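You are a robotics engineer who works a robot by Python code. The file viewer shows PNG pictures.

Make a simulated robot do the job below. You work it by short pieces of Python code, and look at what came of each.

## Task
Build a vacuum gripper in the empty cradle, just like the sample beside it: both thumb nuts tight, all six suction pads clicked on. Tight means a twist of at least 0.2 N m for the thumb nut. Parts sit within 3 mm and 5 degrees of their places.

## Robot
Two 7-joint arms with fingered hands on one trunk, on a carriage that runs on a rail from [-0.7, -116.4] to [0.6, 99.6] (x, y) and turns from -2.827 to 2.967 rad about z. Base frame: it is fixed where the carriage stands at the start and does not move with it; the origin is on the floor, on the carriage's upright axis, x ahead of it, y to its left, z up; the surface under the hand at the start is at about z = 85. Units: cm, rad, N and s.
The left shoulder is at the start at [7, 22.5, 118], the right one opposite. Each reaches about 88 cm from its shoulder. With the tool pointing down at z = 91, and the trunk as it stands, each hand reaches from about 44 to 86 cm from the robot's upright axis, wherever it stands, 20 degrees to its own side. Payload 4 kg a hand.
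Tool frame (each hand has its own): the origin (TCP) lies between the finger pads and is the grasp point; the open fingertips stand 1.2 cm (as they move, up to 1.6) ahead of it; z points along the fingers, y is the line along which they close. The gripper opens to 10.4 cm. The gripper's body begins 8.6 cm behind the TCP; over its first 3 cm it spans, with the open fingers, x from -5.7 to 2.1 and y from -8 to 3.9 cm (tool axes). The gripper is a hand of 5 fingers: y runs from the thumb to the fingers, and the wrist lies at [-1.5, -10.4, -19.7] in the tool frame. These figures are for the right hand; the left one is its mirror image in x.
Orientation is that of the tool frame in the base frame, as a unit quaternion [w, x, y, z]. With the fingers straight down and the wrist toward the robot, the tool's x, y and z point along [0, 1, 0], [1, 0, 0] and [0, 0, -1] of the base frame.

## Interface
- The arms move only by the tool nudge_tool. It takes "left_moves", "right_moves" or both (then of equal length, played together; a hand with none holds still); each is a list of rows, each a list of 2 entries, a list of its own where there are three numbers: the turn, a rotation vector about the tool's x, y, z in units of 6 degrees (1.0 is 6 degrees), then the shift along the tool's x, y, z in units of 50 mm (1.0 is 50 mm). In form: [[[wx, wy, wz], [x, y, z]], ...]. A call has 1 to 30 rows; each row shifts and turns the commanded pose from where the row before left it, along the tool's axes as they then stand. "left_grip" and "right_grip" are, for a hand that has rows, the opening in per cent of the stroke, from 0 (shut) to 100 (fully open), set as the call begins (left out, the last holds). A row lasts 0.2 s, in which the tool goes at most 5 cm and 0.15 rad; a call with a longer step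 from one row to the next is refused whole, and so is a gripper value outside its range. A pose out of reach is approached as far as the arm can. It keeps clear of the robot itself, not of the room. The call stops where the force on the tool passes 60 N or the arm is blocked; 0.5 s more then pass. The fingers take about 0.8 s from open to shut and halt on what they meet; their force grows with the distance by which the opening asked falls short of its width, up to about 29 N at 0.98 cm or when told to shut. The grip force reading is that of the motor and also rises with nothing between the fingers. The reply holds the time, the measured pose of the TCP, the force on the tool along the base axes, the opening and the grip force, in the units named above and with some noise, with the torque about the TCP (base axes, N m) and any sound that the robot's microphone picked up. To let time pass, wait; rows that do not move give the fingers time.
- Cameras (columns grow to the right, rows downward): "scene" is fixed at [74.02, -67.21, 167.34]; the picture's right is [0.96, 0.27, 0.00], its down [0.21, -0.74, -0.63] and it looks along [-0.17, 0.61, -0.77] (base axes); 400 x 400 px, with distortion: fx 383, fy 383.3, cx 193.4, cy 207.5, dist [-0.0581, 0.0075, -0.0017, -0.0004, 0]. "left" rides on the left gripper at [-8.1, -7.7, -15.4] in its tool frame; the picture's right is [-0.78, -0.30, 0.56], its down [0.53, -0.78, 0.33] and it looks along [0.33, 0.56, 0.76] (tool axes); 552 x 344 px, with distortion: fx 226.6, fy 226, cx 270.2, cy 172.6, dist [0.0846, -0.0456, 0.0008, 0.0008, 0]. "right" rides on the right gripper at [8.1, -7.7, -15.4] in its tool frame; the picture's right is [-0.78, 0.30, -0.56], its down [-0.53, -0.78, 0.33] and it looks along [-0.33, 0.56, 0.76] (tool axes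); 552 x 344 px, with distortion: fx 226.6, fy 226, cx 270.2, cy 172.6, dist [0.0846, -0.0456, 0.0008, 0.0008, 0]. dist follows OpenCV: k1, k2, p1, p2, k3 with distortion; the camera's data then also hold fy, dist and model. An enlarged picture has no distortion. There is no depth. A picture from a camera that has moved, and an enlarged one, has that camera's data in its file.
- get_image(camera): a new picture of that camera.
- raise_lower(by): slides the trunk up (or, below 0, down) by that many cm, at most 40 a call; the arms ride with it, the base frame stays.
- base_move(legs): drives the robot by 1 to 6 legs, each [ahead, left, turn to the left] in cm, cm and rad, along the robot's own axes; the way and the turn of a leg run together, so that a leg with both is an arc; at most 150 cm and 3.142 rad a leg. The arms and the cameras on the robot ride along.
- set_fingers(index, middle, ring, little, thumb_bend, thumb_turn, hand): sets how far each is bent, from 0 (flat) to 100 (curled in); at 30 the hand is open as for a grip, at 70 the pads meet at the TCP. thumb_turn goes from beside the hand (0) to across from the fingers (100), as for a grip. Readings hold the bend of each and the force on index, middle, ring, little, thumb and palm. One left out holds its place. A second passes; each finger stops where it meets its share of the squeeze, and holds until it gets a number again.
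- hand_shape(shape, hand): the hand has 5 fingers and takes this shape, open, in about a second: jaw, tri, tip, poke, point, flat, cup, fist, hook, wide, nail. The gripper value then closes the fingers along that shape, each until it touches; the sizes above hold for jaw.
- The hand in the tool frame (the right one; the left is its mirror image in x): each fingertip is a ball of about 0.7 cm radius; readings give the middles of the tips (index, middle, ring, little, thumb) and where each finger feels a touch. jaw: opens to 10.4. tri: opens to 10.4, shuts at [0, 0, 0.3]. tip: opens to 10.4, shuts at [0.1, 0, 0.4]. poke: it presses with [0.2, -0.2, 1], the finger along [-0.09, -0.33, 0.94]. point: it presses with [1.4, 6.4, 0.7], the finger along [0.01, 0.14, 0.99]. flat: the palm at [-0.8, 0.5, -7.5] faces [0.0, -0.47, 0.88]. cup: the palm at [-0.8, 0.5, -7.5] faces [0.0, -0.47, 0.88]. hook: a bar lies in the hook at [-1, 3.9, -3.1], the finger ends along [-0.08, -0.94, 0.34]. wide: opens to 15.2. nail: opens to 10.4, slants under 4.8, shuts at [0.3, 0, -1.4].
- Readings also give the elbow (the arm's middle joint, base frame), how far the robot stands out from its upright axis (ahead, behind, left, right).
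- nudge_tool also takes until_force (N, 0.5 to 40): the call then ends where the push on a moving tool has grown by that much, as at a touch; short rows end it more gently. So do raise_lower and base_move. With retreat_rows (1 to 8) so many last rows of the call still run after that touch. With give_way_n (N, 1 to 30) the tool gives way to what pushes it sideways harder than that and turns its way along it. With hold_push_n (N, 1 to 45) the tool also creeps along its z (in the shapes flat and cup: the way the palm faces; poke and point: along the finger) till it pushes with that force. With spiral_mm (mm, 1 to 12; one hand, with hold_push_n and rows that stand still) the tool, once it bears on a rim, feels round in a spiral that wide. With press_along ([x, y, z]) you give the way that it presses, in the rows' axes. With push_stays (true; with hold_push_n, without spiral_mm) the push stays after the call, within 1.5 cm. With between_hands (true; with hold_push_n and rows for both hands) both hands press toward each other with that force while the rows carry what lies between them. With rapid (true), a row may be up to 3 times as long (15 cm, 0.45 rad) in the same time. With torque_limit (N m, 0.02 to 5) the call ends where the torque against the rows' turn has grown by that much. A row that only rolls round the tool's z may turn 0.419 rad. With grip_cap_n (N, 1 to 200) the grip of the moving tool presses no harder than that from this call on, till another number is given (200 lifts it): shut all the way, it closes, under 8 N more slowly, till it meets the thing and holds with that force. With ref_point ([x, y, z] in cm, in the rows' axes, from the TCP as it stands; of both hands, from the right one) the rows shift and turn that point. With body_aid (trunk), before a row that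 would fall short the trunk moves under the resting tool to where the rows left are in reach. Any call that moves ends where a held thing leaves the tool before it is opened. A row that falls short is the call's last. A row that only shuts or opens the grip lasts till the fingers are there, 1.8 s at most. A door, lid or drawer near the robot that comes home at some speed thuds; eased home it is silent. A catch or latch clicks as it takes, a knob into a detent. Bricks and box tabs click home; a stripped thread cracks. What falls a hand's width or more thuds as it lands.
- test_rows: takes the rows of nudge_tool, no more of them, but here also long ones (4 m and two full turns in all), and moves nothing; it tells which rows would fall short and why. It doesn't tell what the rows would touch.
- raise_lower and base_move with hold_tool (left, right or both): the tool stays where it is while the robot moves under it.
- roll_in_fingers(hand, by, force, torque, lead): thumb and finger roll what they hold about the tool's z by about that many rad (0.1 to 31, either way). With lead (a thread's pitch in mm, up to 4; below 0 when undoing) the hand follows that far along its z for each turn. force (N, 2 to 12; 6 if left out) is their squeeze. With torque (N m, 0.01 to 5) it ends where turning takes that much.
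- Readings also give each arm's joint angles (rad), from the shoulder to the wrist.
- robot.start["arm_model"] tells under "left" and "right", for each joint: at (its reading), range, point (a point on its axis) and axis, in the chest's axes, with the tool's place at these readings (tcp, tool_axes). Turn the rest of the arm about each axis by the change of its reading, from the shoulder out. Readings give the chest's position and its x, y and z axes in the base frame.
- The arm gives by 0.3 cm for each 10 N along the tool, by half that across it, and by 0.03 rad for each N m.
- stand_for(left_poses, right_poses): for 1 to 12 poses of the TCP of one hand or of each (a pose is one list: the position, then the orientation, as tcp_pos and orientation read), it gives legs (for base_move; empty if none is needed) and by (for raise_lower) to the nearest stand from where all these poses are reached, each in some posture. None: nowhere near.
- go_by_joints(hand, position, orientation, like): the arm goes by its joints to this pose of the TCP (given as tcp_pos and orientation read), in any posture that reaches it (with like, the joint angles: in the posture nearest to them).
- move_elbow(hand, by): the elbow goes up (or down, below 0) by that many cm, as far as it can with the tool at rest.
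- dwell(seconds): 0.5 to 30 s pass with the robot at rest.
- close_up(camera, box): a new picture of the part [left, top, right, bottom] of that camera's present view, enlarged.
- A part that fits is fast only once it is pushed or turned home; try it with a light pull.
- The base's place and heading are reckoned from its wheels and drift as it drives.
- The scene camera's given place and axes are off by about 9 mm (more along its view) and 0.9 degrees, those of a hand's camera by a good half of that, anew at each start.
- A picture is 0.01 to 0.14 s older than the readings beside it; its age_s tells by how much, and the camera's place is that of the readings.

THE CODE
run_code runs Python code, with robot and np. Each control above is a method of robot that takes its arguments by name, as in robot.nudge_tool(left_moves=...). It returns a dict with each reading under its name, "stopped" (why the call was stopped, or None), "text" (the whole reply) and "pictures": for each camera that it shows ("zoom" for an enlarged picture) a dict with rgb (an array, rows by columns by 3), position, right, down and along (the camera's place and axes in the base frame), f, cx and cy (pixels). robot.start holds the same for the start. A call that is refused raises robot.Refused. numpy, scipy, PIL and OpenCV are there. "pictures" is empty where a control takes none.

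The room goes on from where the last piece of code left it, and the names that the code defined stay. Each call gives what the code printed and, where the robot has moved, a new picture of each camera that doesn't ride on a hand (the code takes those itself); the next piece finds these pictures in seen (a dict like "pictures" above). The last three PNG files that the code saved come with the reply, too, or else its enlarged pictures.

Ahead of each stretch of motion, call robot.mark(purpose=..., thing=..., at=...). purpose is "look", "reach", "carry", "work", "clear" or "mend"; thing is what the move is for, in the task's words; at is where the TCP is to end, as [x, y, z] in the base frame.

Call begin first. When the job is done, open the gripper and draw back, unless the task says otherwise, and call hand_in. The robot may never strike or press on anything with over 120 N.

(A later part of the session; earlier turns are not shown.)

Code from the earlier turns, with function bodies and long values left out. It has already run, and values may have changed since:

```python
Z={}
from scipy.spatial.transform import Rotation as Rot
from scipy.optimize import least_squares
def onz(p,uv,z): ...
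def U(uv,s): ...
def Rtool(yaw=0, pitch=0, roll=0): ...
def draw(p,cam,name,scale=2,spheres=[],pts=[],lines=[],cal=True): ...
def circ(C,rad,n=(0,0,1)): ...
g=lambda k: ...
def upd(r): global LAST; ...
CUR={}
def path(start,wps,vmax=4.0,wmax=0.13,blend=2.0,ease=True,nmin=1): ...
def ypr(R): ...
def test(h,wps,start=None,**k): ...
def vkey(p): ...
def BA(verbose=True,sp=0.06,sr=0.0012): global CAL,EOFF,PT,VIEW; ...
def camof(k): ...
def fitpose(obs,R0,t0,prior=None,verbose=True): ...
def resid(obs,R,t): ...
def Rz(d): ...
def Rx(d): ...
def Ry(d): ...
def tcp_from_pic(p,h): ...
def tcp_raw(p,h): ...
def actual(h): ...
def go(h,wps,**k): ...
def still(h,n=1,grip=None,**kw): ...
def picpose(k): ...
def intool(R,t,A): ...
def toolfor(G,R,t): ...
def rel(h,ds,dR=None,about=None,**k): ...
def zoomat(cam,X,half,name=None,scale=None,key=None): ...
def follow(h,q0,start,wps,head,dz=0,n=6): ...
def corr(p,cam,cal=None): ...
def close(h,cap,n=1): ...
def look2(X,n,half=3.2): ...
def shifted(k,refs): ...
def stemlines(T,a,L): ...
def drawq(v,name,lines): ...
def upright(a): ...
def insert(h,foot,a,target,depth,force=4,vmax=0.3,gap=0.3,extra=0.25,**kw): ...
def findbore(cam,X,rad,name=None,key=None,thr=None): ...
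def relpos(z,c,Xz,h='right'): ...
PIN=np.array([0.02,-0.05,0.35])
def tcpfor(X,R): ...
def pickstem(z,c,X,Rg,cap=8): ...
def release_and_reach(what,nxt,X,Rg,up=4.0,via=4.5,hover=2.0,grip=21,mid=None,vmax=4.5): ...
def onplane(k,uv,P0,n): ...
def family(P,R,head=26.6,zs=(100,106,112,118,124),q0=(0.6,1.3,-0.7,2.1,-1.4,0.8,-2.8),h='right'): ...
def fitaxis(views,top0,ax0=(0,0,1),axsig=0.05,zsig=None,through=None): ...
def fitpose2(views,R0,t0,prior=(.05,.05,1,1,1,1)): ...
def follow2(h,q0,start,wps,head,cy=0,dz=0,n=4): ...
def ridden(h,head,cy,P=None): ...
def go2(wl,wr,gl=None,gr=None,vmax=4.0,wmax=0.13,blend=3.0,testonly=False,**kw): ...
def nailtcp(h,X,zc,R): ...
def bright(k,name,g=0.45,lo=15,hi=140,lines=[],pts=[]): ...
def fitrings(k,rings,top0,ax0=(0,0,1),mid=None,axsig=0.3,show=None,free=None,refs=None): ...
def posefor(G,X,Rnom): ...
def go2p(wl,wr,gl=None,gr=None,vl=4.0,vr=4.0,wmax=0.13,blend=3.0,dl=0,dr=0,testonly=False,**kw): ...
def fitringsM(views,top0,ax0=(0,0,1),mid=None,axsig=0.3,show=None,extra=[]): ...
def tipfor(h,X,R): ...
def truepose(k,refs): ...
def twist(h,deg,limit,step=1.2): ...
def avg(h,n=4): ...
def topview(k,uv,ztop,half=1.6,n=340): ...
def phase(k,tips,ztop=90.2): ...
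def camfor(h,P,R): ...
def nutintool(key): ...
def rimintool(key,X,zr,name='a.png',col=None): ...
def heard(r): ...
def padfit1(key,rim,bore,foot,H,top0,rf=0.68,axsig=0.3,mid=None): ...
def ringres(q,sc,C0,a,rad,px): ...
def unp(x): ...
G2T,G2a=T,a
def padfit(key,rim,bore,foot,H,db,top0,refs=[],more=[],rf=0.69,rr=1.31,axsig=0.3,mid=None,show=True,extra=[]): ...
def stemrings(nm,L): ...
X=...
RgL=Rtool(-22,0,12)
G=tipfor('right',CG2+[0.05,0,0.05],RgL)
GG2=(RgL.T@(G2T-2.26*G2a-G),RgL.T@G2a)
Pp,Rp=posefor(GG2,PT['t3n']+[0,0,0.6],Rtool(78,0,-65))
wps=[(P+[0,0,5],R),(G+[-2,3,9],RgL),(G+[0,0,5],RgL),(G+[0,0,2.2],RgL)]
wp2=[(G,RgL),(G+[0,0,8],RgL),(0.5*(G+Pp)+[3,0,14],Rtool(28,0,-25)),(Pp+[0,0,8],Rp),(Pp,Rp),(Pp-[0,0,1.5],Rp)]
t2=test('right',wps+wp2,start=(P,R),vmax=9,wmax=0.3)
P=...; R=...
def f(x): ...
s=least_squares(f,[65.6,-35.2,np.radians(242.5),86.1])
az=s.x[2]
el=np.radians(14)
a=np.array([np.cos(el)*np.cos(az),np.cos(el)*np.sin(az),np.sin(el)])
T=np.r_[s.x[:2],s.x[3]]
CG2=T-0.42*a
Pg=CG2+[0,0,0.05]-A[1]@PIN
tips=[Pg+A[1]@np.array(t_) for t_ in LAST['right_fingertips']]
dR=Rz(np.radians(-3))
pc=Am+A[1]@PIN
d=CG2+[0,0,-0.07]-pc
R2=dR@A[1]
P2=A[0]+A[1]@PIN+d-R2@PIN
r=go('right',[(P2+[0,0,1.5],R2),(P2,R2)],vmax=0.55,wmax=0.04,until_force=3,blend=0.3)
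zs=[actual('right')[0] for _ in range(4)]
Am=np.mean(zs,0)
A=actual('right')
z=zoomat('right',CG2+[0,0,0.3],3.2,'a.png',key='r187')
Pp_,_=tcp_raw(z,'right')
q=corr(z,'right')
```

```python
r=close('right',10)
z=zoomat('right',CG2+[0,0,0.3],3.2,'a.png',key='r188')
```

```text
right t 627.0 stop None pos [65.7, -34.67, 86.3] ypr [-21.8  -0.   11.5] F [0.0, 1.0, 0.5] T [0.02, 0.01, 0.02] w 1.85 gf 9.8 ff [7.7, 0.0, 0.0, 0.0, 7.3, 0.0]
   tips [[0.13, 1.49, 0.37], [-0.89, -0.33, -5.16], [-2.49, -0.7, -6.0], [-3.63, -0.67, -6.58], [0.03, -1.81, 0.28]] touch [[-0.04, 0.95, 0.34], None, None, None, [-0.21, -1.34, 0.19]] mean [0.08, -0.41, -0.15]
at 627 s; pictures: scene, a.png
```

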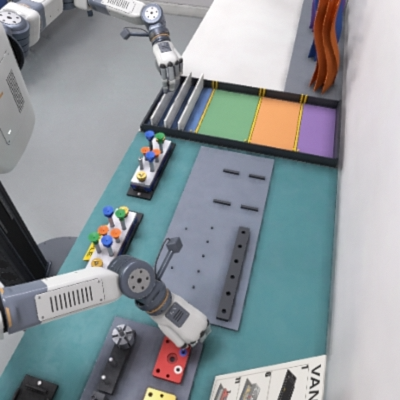

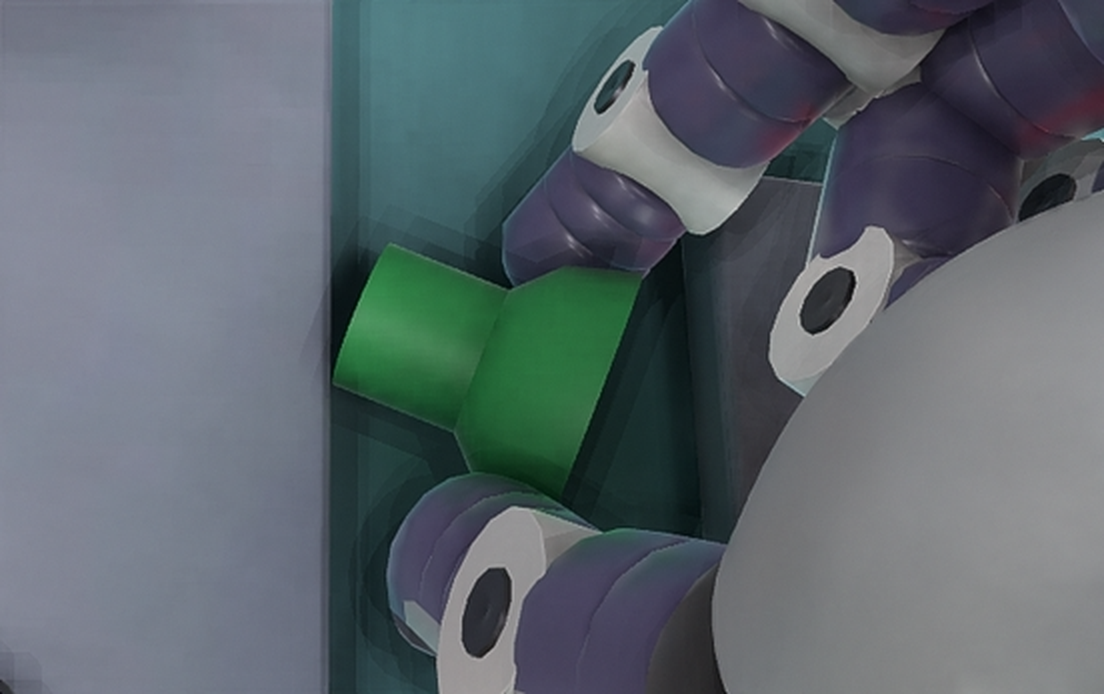

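```python
def sidefit(key,rim,footp,jun,a0t,c0t=(-0.08,-0.18,0.27),dep=0.33,sa=0.1,name='a.png'):
    z=Z[key]; q=corr(z,'right'); P,R=picpose(key)
    a0=R@a0t; e1=np.cross(a0,R[:,1]); e1/=np.linalg.norm(e1); e2=np.cross(a0,e1); C0=P+R@np.array(c0t)
    def un(x):
        a=a0+x[3]*e1+x[4]*e2; a/=np.linalg.norm(a); return C0+x[:3]+dep*a,a
    def f(x):
        T,a=un(x)
        return np.r_[np.array(ringres(q,2,T,a,1.31,rim)+ringres(q,2,T-2.26*a,a,0.695,footp)+ringres(q,2,T-1.085*a,a,0.695,jun))/1.5,x[:3]/0.1,x[3:]/sa]
    s=least_squares(f,np.zeros(5),x_scale=0.1); T,a=un(s.x); print(s.x.round(3),s.fun.round(1))
    print('world T',T,'a',a,'el',np.degrees(np.arcsin(a[2])),'tool foot',R.T@(T-2.26*a-P),'axis',R.T@a)
    draw(z,'right',name,2,lines=[circ(T,1.31,a),circ(T-2.26*a,0.695,a),circ(T-1.085*a,0.695,a)])
    return R.T@(T-2.26*a-P),R.T@a
GG2=sidefit('r188',[(642,271),(615,355),(590,422),(562,497)],[(389,243),(360,305),(345,345),(334,383)],[(508,289),(485,350),(470,395),(455,431)],GG2[1])
X=PT['t3n']+[0,0,0.9]
Pp,Rp=posefor(GG2,X,Rtool(78,0,-65)); print(Pp,ypr(Rp))
P,R=actual('right')
Rmid=R@Rot.from_rotvec(0.5*Rot.from_matrix(R.T@Rp).as_rotvec()).as_matrix()
wps=[(P+[-0.1,-0.15,1.5],R),(P+[0,0,7],R),(0.5*(P+Pp)+[4,2,13],Rmid),(Pp+[0,0,7],Rp),(Pp,Rp)]
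ps=path((P,R),wps,vmax=4.0,wmax=0.125,blend=2.0); print(len(ps))
for p_,R_ in ps[::2]: print(p_.round(1),'cam',(p_+R_@np.array([8.1,-7.7,-15.4])).round(0),'wrist',(p_+R_@np.array([-1.5,-10.4,-19.7])).round(0))
print(test('right',wps,start=(P,R),vmax=4.0,wmax=0.125,blend=2.0))
```

```text
[ 0.143 -0.098  0.127  0.019 -0.07 ] [-0.1 -0.   0.4 -0.3  0.6  0.1  0.   0.1  0.2 -0.7  0.3  0.1  1.4 -1.   1.3  0.2 -0.7]
world T [ 65.472 -35.231  86.24 ] a [-0.381 -0.888  0.257] el 14.910209966681268 tool foot [1.636 0.035 0.997] axis [-0.895 -0.024 -0.445]
[38.796  5.344 95.909] [ 78.017   1.363 -63.564]
23
[ 65.6 -34.9  87.5] cam [ 60. -28. 104.] wrist [ 54. -36. 106.]
[ 65.4 -34.2  93.4] cam [ 60. -27. 110.] wrist [ 54. -35. 112.]
[ 63.3 -29.3  96. ] cam [ 55. -21. 111.] wrist [ 50. -30. 114.]
[ 61.1 -24.2  98.5] cam [ 50. -15. 111.] wrist [ 47. -24. 116.]
[ 58.9 -19.1 101. ] cam [ 46. -10. 111.] wrist [ 43. -19. 117.]
[ 56.8 -14.  103.5] cam [ 41.  -6. 112.] wrist [ 40. -15. 118.]
[ 53.2  -9.6 103.9] cam [ 36.  -4. 110.] wrist [ 35. -11. 117.]
[ 49.2  -5.4 103.6] cam [ 31.  -2. 107.] wrist [ 31.  -8. 116.]
[ 45.2  -1.3 103.3] cam [ 26.  -0. 105.] wrist [ 26.  -5. 115.]
[ 41.2   2.9 103.1] cam [ 22.   1. 103.] wrist [ 22.  -3. 114.]
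[38.8  5.3 99.7] cam [ 20.   1. 100.] wrist [ 20.  -1. 110.]
[38.8  5.3 95.9] cam [20.  1. 96.] wrist [ 20.  -1. 106.]
every row is in reach
right fingertips at the last pose, as now bent (base frame): [[39.7, 6.8, 95.8], [34.8, 6.0, 99.2], [34.7, 5.7, 101.0], [34.7, 5.8, 102.3], [38.9, 3.6, 96.0]]
at 627 s; pictures: scene, a.png
```

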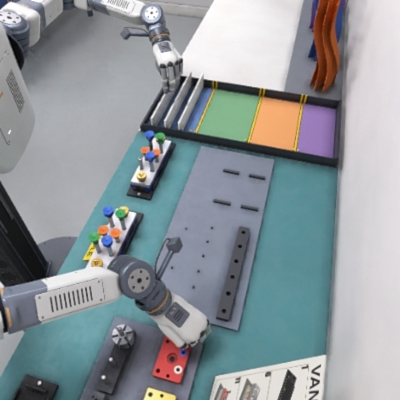

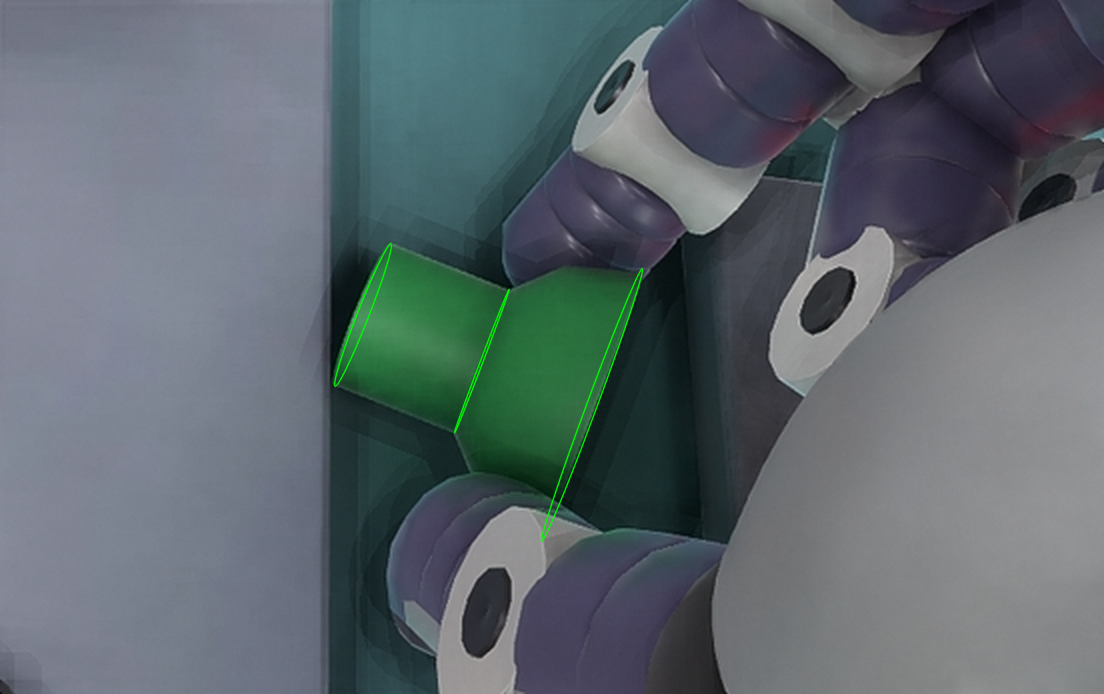

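```python
robot.mark(purpose='carry',thing='green suction pad onto the near long stem of the -y row',at=[float(v) for v in Pp-[0,0,1.5]])
r=go('right',wps,vmax=3.6,wmax=0.11,blend=2.0,hold=1)
print(r['right_fingertips'],r['right_touch'],r['right_joint angles'],r['chest position'],heard(r))
z=zoomat('right',X+[0,0,0.3],3.5,'a.png',key='r189')
z=zoomat('left',X+[0.5,0,0],4.5,'b.png',key='l190')
z=zoomat('scene',X+[0.5,1,0],6,'c.png',key='s78')
```

```text
right t 632.5 stop None pos [38.91, 5.4, 96.13] ypr [ 78.    1.  -63.1] F [-0.3, -1.1, 0.3] T [-0.01, 0.0, 0.02] w 1.88 gf 10.0 ff [8.6, 0.0, 0.1, 0.1, 8.0, 0.1]
   rows 26 err [0.11 0.06 0.22] [ 0.48  0.34 -0.06]
[[0.13, 1.49, 0.37], [-0.89, -0.27, -5.91], [-2.45, -0.41, -6.61], [-3.72, -0.42, -7.02], [0.13, -1.81, 0.35]] [[-0.04, 1.05, 0.31], None, None, None, [-0.09, -1.26, 0.24]] [1.655, -0.026, -2.058, 2.309, -2.82, 1.881, -2.238] [-0.14, -7.98, 117.99] []
at 633 s; pictures: scene, a.png, b.png, c.png
```

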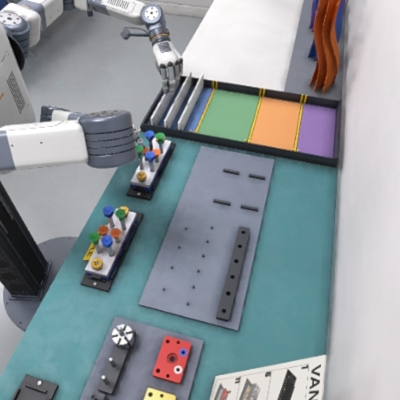

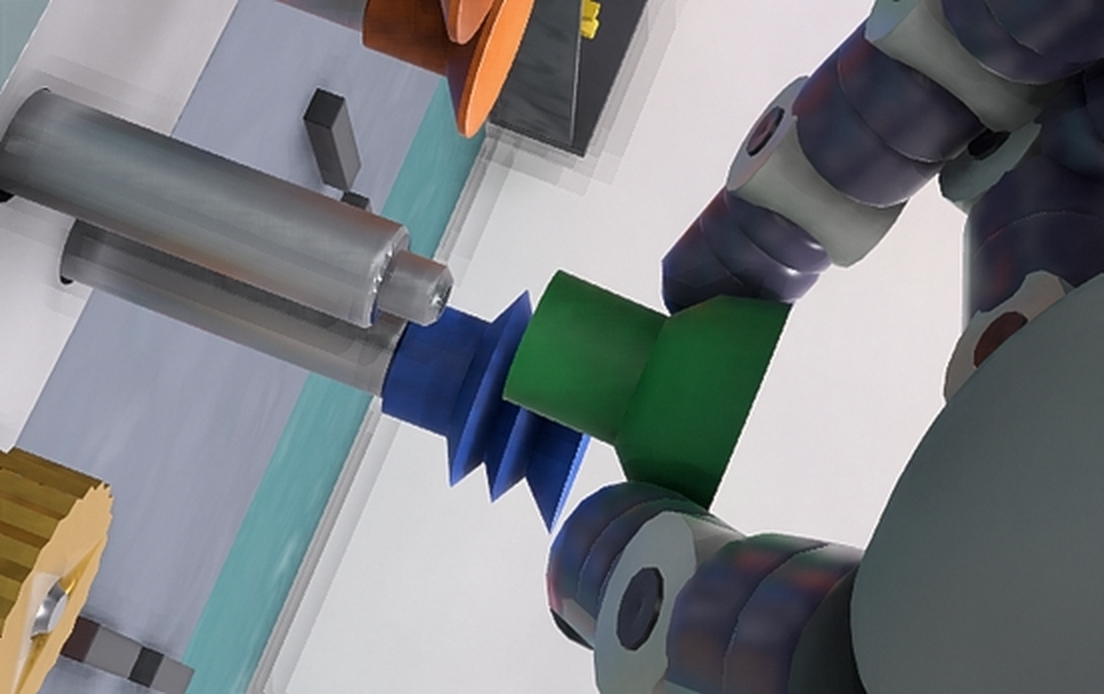

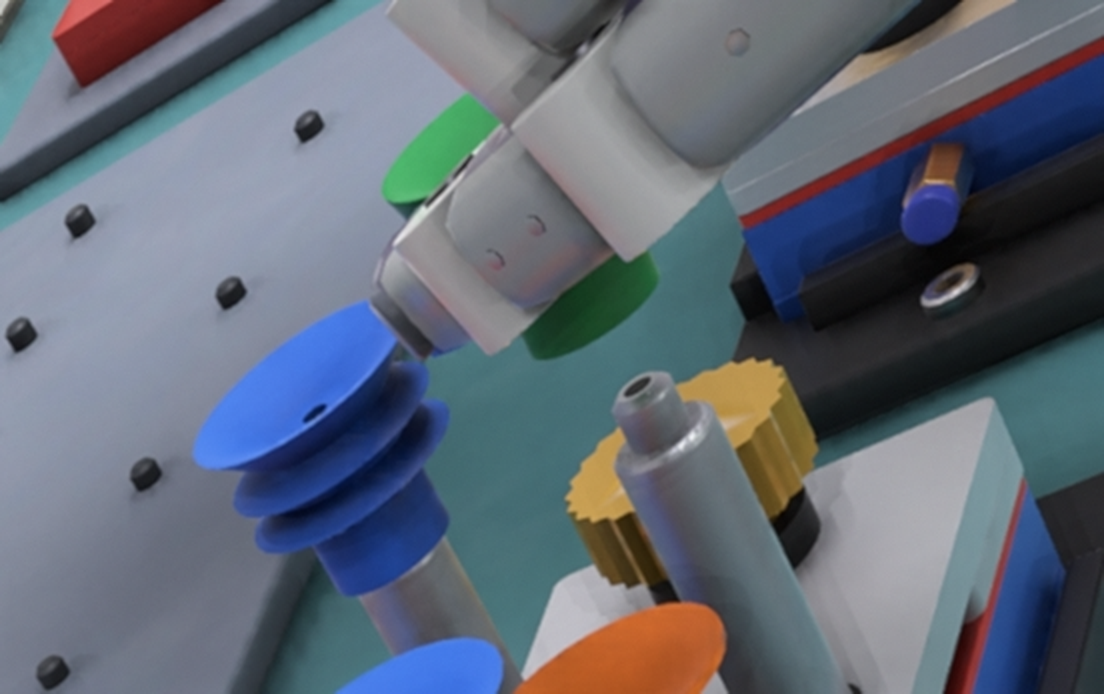

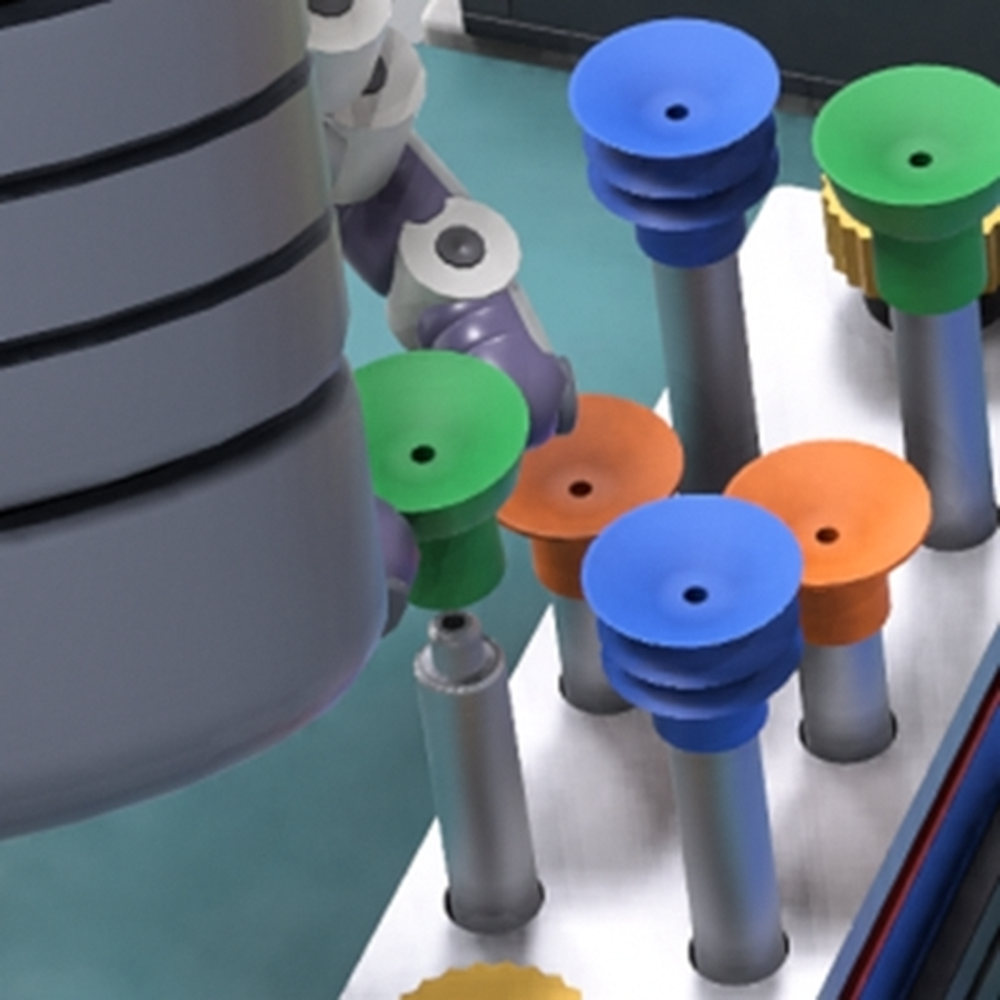

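```python
PT['p3f']=PT['t3f']+[0,0,1.28]; PT['p1n']=PT['t1n']+[0,0,1.28]; PT['p2n']=PT['t2n']+[0,0,0.62]
refsR=[(PT['t3n'],(441,294)),(PT['t3n']-[0,0,0.6],(388,276))]
refsL=[(PT['t3n'],(637,386)),(PT['p3f'],(315,413))]
refsS=[(PT['t3n'],(454,622)),(PT['p3f'],(695,595)),(PT['p2n'],(580,488))]
vR=('r189',refsR,[(1.31,0,[(791,304),(765,375),(738,440),(711,510)]),(0.695,2.26,[(557,270),(532,320),(515,360),(503,397)]),(0.695,1.085,[(667,317),(645,370),(630,405),(614,445)])],1.5)
vL=('l190',refsL,[(1.31,0,[(383,192),(392,168),(425,128),(465,97),(400,204)]),(0.695,2.26,[(659,275),(645,303),(612,331),(570,354),(540,359)])],1.5)
vS=('s78',refsS,[(1.31,0,[(365,368),(420,351),(470,358),(512,385),(529,425),(515,470),(475,502),(420,513),(385,503)]),(0,0.38,[(422,454)]),(0.695,2.26,[(505,565),(492,592),(450,609),(415,606)])],2.0)
T,a=fitringsM([vR,vL,vS],X+[0,0,2.26],show=True,extra=stemrings('t3n',4.55))
foot=T-2.26*a; print('foot',foot,foot-PT['t3n'])
```

```text
r189 shift [ 0.017 -0.15   0.064]
   l190 shift [ 0.009  0.106 -0.165]
   s78 shift [0.006 0.005 0.071]
top [39.021  5.172 96.313] axis [ 0.016 -0.045  0.999] tilt 2.7 res [-1.6 -1.4 -1.1 -3.2 -0.7 -1.4 -1.4  0.3  1.5  1.3  1.3  2.5 -1.1  0.2  1.  -1.2 -0.9 -0.5  3.8  4.3  4.3  4.  -1.8 -0.6 -1.7 -3.1 -2.8  0.2  2.2
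  1.5 -2.3  1.8 -0.7  1.3  1.6  0.6  0.5 -0.1  0.1]
foot [38.984  5.273 94.055] [ 0.029 -0.027  0.955]
at 633 s; pictures: a.png, b.png, c.png
```

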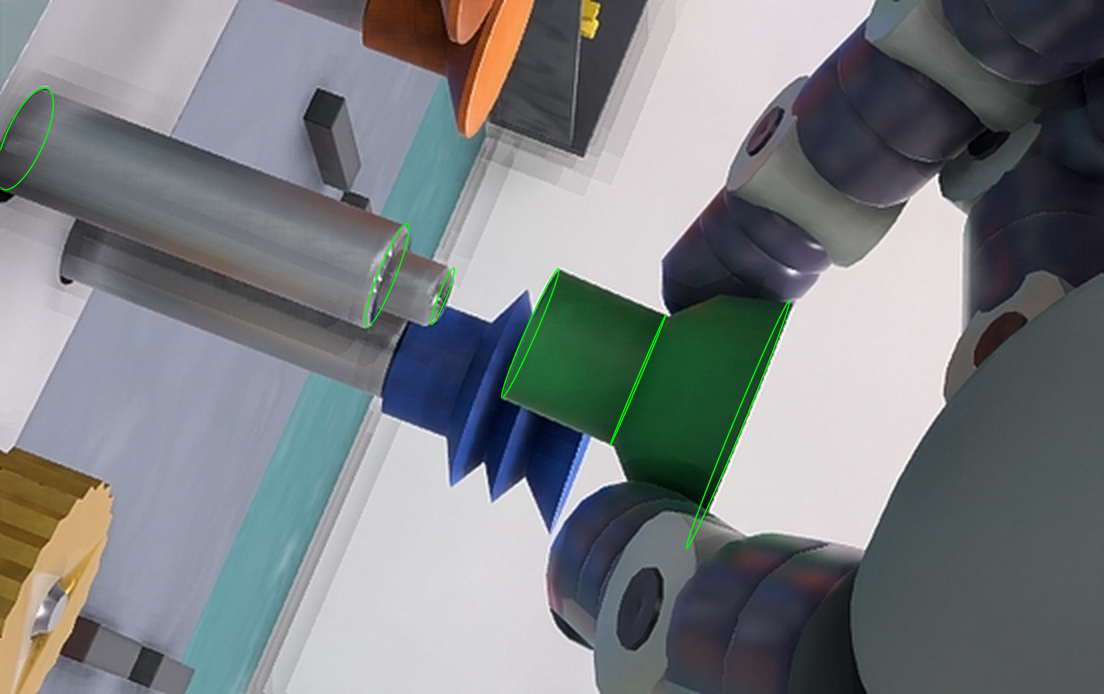

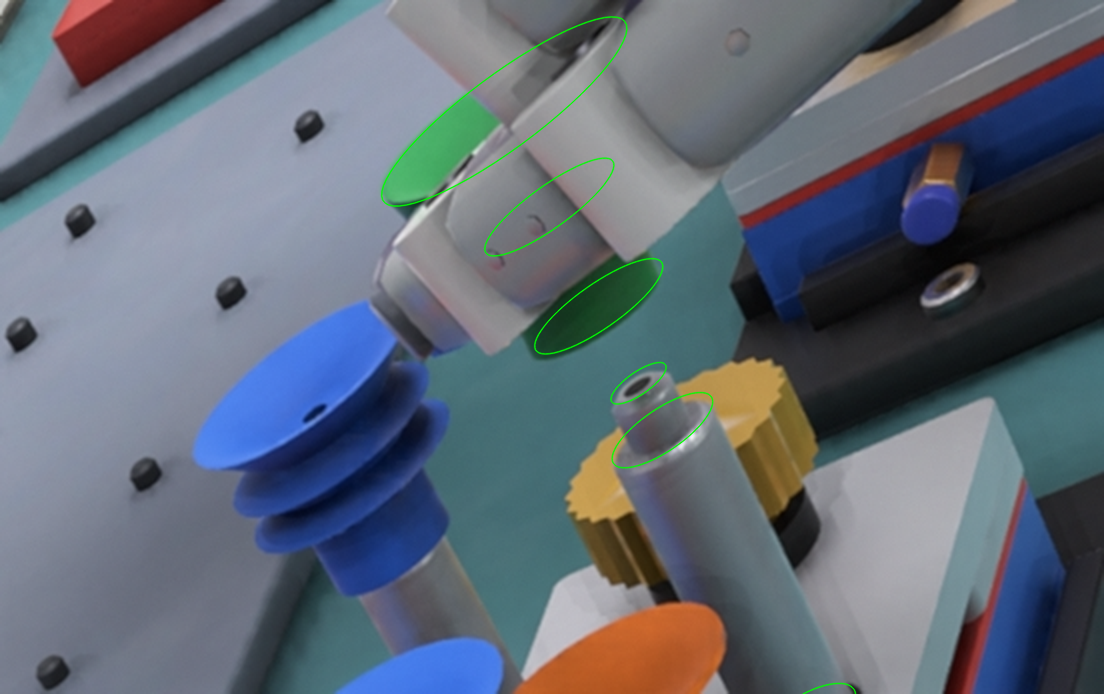

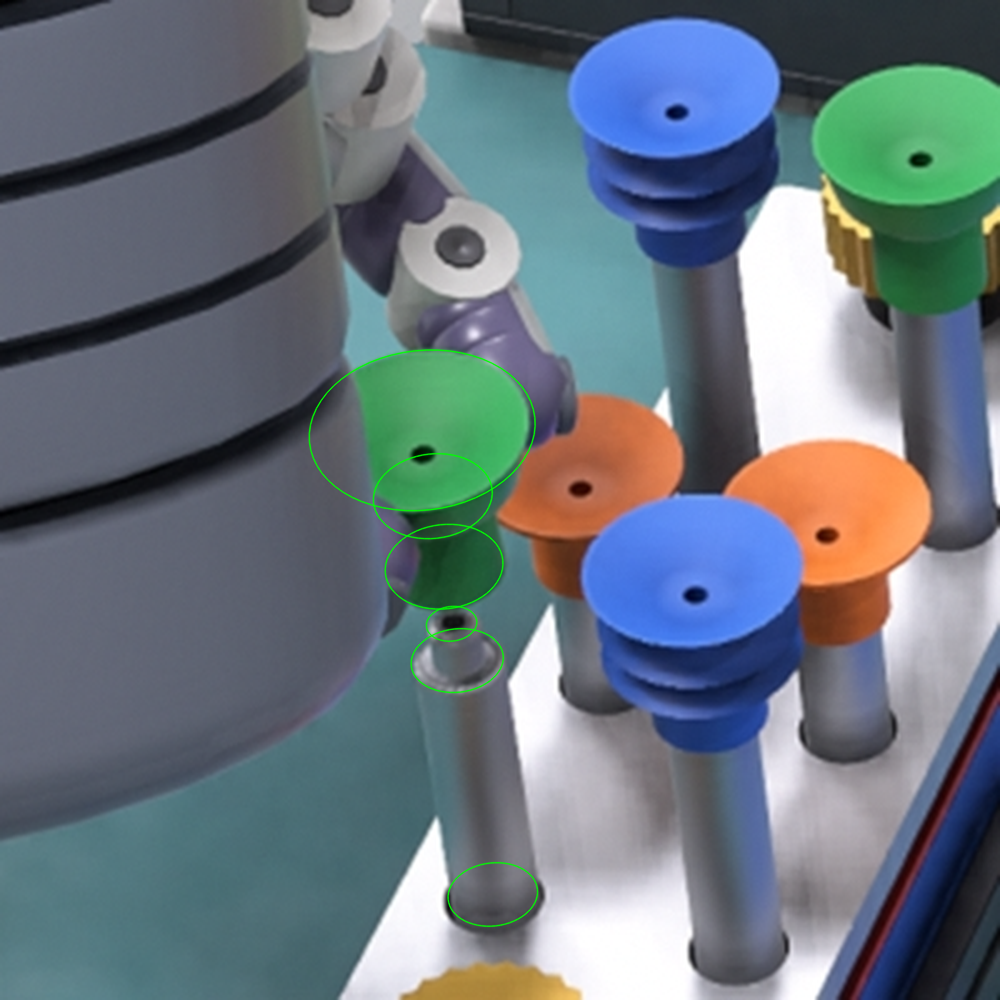

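```python
foot=foot+[0.03,0,0]
P,R=actual('right'); dR=upright(a); d=PT['t3n']-foot
P2=foot+dR@(P-foot)+d-[0,0,0.95]
t=test('right',[(P2+[0,0,1.25],dR@R),(P2,dR@R)],start=(P,R),vmax=0.4,wmax=0.03); print(t[:300])
if t.startswith('every'):
    robot.mark(purpose='work',thing='last green suction pad: press it onto its stem',at=[float(v) for v in P2+[0,0,0.35]])
    r=insert('right',foot,a,PT['t3n'],0.6,force=5,vmax=0.2,gap=0.3,extra=0.35)
    print(heard(r),r['right_fingertips'],r['right_joint angles'])
    z=zoomat('right',X+[0,0,-0.3],3.5,'a.png',key='r191')
    z=zoomat('left',X+[0.5,0,0],4.5,'b.png',key='l192')
```

```text
every row is in reach
right fingertips at the last pose, as now bent (base frame): [[39.5, 6.9, 93.9], [34.0, 6.6, 97.5], [34.1, 6.5, 99.3], [34.2, 6.4, 100.5], [38.7, 3.7, 94.1]]
right t 634.8 stop None pos [38.78, 5.48, 94.42] ypr [ 77.8   3.1 -65. ] F [0.6, 0.0, 3.4] T [-0.03, -0.03, -0.01] w 1.9 gf 9.8 ff [6.8, 0.0, 0.0, 0.0, 7.5, 0.0]
   left to the seat -0.21 touch [[0.03, 0.98, 0.34], None, None, None, [-0.02, -1.21, 0.22]] ['heard: snap']
['heard: snap'] [[0.15, 1.43, 0.48], [-0.89, -0.27, -5.91], [-2.45, -0.41, -6.61], [-3.72, -0.42, -7.02], [0.15, -1.73, 0.24]] [1.583, -0.042, -2.086, 2.264, -2.875, 1.904, -2.297]
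at 635 s; pictures: scene, a.png, b.png
```

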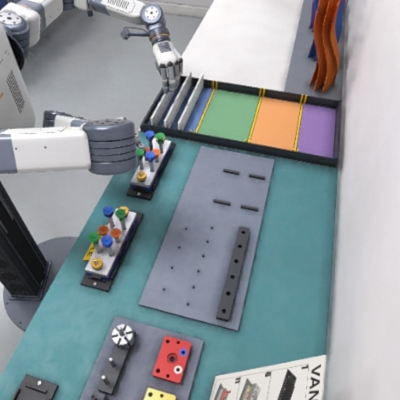

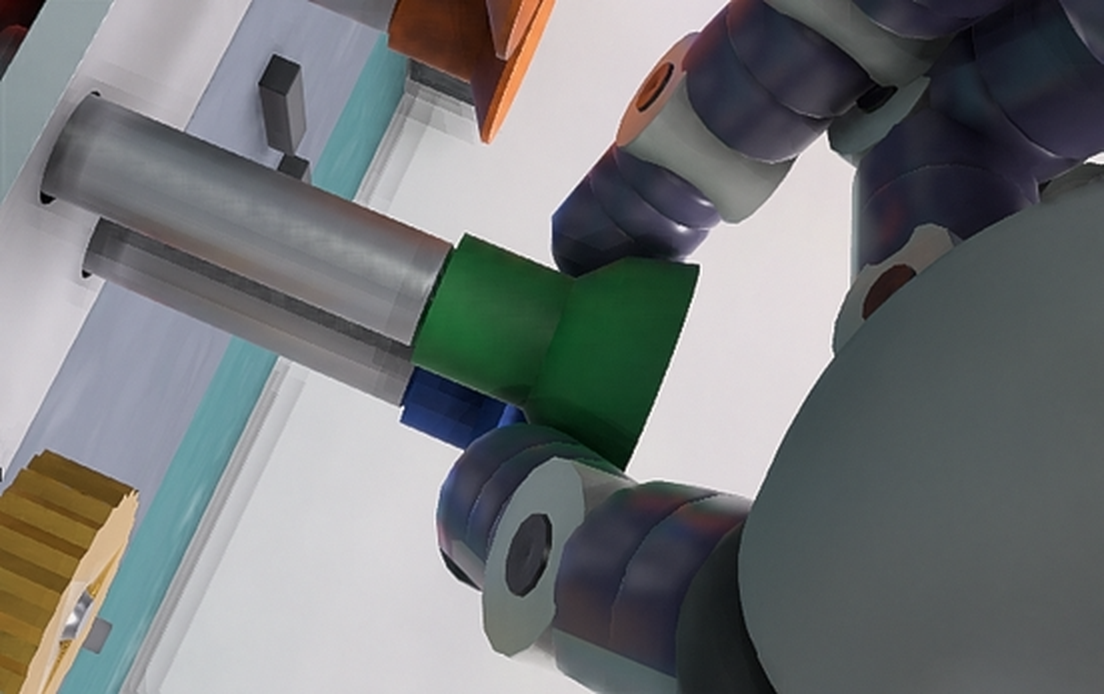

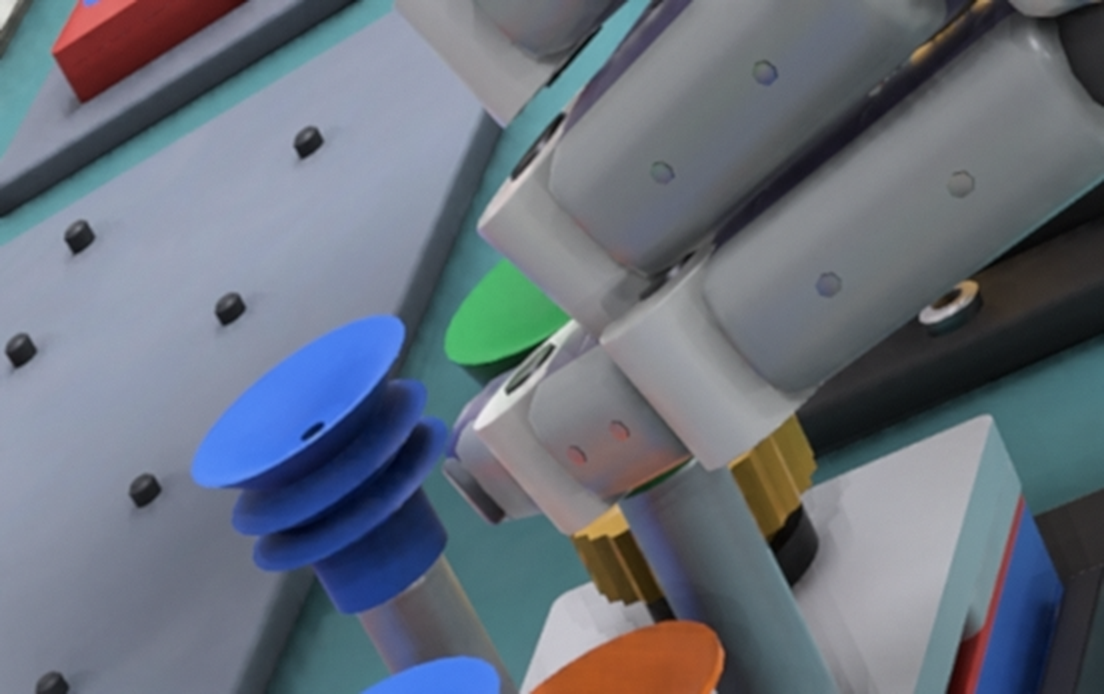

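```python
robot.mark(purpose='work',thing='last green suction pad: light pull to check it',at=[float(v) for v in CUR['right'][0]+[0,0,0.3]])
r=rel('right',[[0,0,0.28]],vmax=0.1,hold=3,ease=False)
print(r['right_mean force'],heard(r))
z=zoomat('right',X+[0,0,-0.3],3.5,'a.png',key='r193')
P,R=actual('right'); PL,RL=actual('left')
wr=[(P+[-3.0,0.3,2.0],R),(P+[-5,-1,9],R),(np.array([40,-18,112.]),Rtool(25,15,-15))]
wl=[(PL+[-1,3,10],RL)]
go2(wl,wr,vmax=3.5,wmax=0.11,testonly=True)
```

```text
right t 636.1 stop None pos [38.91, 5.49, 94.41] ypr [ 77.7   3.2 -64.9] F [-0.5, 0.1, -1.5] T [0.01, 0.01, -0.03] w 1.88 gf 10.5 ff [8.0, 0.0, 0.0, 0.1, 7.9, 0.0]
   rows 6 err [ 0.08  0.05 -0.1 ] [-0.17  0.2  -0.04]
[-0.34, 0.01, -1.05] []
right hand would fall short: row 3, 4, 5, 9, 10, 11, 12, 13, 14, 15, 16 (row 3: the arm would meet the robot's body; short by 1.2 cm and 0.0 rad; the last pose is in reach with the trunk moved by -10.0 cm; with body_aid the robot looks for a place from which the rows are in reach)
left fingertips at the last pose, as now bent (base frame): [[36.7, 35.5, 106.5], [38.1, 36.7, 106.6], [37.8, 39.7, 112.8], [38.6, 40.6, 113.1], [37.5, 35.7, 107.0]]
right fingertips at the last pose, as now bent (base frame): [[41.4, -17.3, 112.2], [38.2, -18.0, 117.9], [38.3, -19.4, 118.9], [38.5, -20.5, 119.6], [38.6, -18.4, 111.5]]
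at 636 s; pictures: scene, a.png
```

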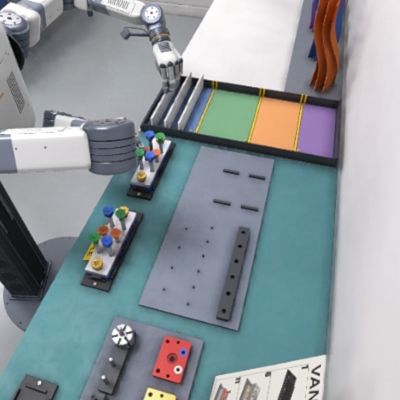

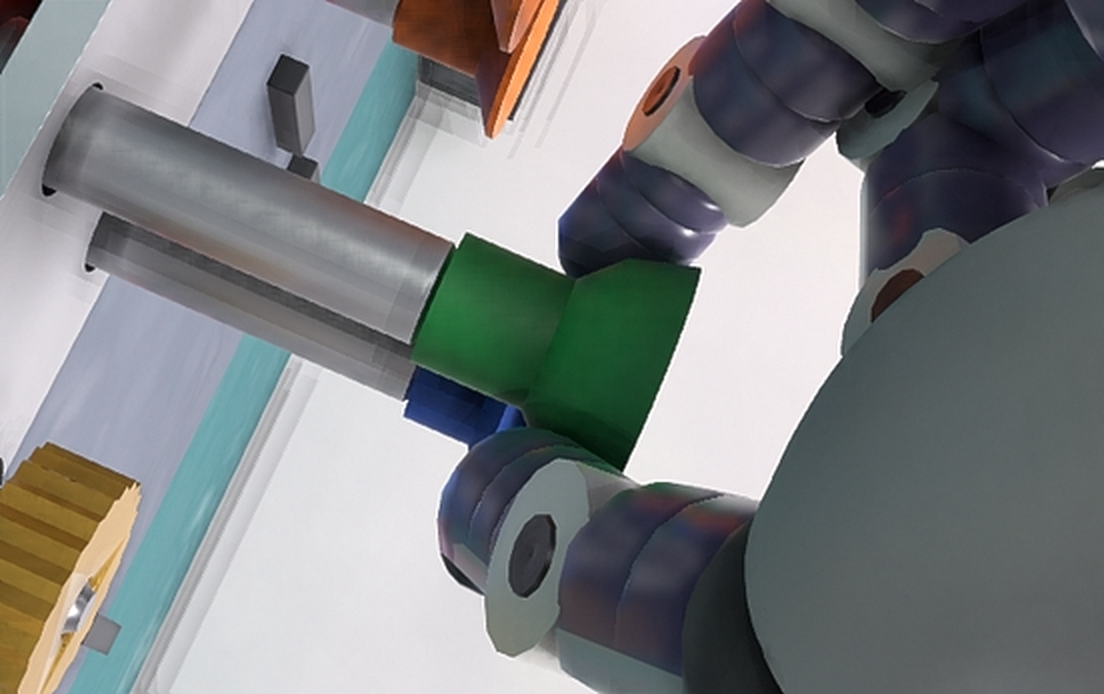

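```python
P,R=actual('right'); PL,RL=actual('left')
wr=[(np.array([50,-20,112.]),Rtool(20,10,-10))]
t=test('right',[(P+[0,0,7],R)]+wr,start=(P,R),vmax=4,wmax=0.12); print(t[:200])
if t.startswith('every'):
    robot.mark(purpose='clear',thing='finished vacuum gripper',at=[50.,-20.,112.])
    r=still('right',1,grip=34)
    P,R=actual('right')
    r=go('right',[(P+[0,0,7],R)],vmax=2.5,until_force=None) if False else go('right',[(P+[0,0,7],R)],vmax=2.5)
    wl=[(PL+[-1,3,12],RL)]
    r=go2(wl,wr,gl=100,gr=100,vmax=3.5,wmax=0.11)
    z=zoomat('scene',(40.6,9.3,91),11,'a.png',key='s79')
    z=zoomat('scene',(40.4,-19.8,91),11,'b.png',key='s80')
    z=zoomat('left',(40.6,9.3,91),8,'c.png',key='l194')
```

```text
right hand would fall short: row 8, 10 (row 8: joint 4 at its end (1 is at the shoulder); short by 1.8 cm and 0.087 rad; another posture of the arm reaches the last pose; with body_aid the robot looks
at 636 s; pictures: scene
```

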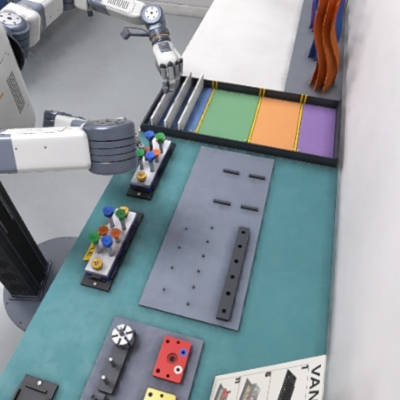

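```python
P,R=actual('right'); ok=None
for E,Re in [((57,-14,106),Rtool(25,0,-20)),((60,-14,106),Rtool(20,0,-15)),((60,-10,105),Rtool(28,0,-25))]:
    t=test('right',[(P+[0,0,7],R),(np.array(E,float),Re)],start=(P,R),vmax=3.5,wmax=0.11); print(E,t[:200])
    if t.startswith('every') and ok is None: ok=(np.array(E,float),Re)
if ok is not None:
    robot.mark(purpose='clear',thing='finished vacuum gripper',at=[float(v) for v in ok[0]])
    r=still('right',1,grip=34)
    P,R=actual('right')
    r=go('right',[(P+[0,0,7],R)],vmax=2.5)
    r=go2([(PL+[-1,3,12],RL)],[ok],gl=100,gr=100,vmax=3.5,wmax=0.11)
    z=zoomat('scene',(40.6,9.3,91),11,'a.png',key='s79')
    z=zoomat('scene',(40.4,-19.8,91),11,'b.png',key='s80')
    z=zoomat('left',(40.6,9.3,91),8,'c.png',key='l194')
```

```text
(57, -14, 106) every row is in reach
right fingertips at the last pose, as now bent (base frame): [[58.3, -13.3, 105.8], [56.4, -12.9, 112.1], [56.7, -14.1, 113.3], [57.0, -15.1, 114.1], [55.5, -14.5, 105.9]]
(60, -14, 106) every row is in reach
right fingertips at the last pose, as now bent (base frame): [[61.4, -13.4, 105.8], [59.6, -13.3, 112.2], [59.9, -14.7, 113.2], [60.2, -15.7, 113.9], [58.4, -14.4, 105.9]]
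(60, -10, 105) every row is in reach
right fingertips at the last pose, as now bent (base frame): [[61.3, -9.3, 104.8], [59.1, -8.5, 110.9], [59.4, -9.6, 112.2], [59.8, -10.5, 113.1], [58.5, -10.7, 104.8]]
right t 637.5 stop None pos [38.92, 5.49, 94.44] ypr [ 77.9   3.  -65. ] F [0.1, -0.7, 0.4] T [0.01, -0.03, -0.03] w 3.68 gf 0.1 ff [0.0, 0.0, 0.1, 0.1, 0.1, 0.0]
   tips [[0.0, 2.57, 0.35], [-0.88, -0.34, -4.8], [-2.5, -0.54, -5.69], [-3.77, -0.84, -6.27], [0.01, -2.59, 0.36]] touch None mean [-0.23, 0.03, -0.77]
right t 638.8 stop None pos [38.88, 5.46, 101.41] ypr [ 77.9   3.2 -65.1] F [-0.2, -1.1, 0.4] T [-0.01, -0.02, 0.01] w 3.68 gf 0.1 ff [0.0, 0.1, 0.0, 0.0, 0.0, 0.0]
   rows 4 err [0.02 0.01 0.07] [-0.04 -0.09  0.04]
left t 642.3 stop None pos [37.4, 36.01, 108.79] ypr [-54.9 -20.2   0. ] F [0.4, -0.4, -0.9] T [0.01, 0.01, -0.03] w 10.14 gf 0.1 ff [0.0, 0.1, 0.0, 0.0, 0.0, 0.0]
   rows 14 err [ 0.1  -0.1   0.14] tips [[-0.89, 5.8, 0.35], [0.93, 5.93, 0.4], [2.49, -0.73, -5.56], [3.6, -0.83, -6.14], [-0.01, -5.95, 0.2]] q [1.398, 1.492, -1.222, 1.766, 2.416, -1.155, -1.037] elbow [-2.55, 49.44, 117.98]
right t 642.3 stop None pos [57.05, -13.96, 106.21] ypr [ 24.8   0.  -19.8] F [-0.4, -0.2, 0.7] T [0.03, 0.02, -0.03] w 9.71 gf 0.1 ff [0.0, 0.0, 0.0, 0.1, 0.0, 0.1]
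   rows 14 err [0.05 0.04 0.21] tips [[-0.04, 5.8, 0.26], [-0.88, -0.34, -4.8], [-2.51, -0.67, -5.51], [-3.64, -0.82, -6.15], [-0.01, -6.0, 0.17]] q [1.895, 0.822, -1.719, 2.08, -2.054, 1.489, -2.166] elbow [40.45, -45.27, 125.73]
at 646 s; pictures: scene, a.png, b.png, c.png
```

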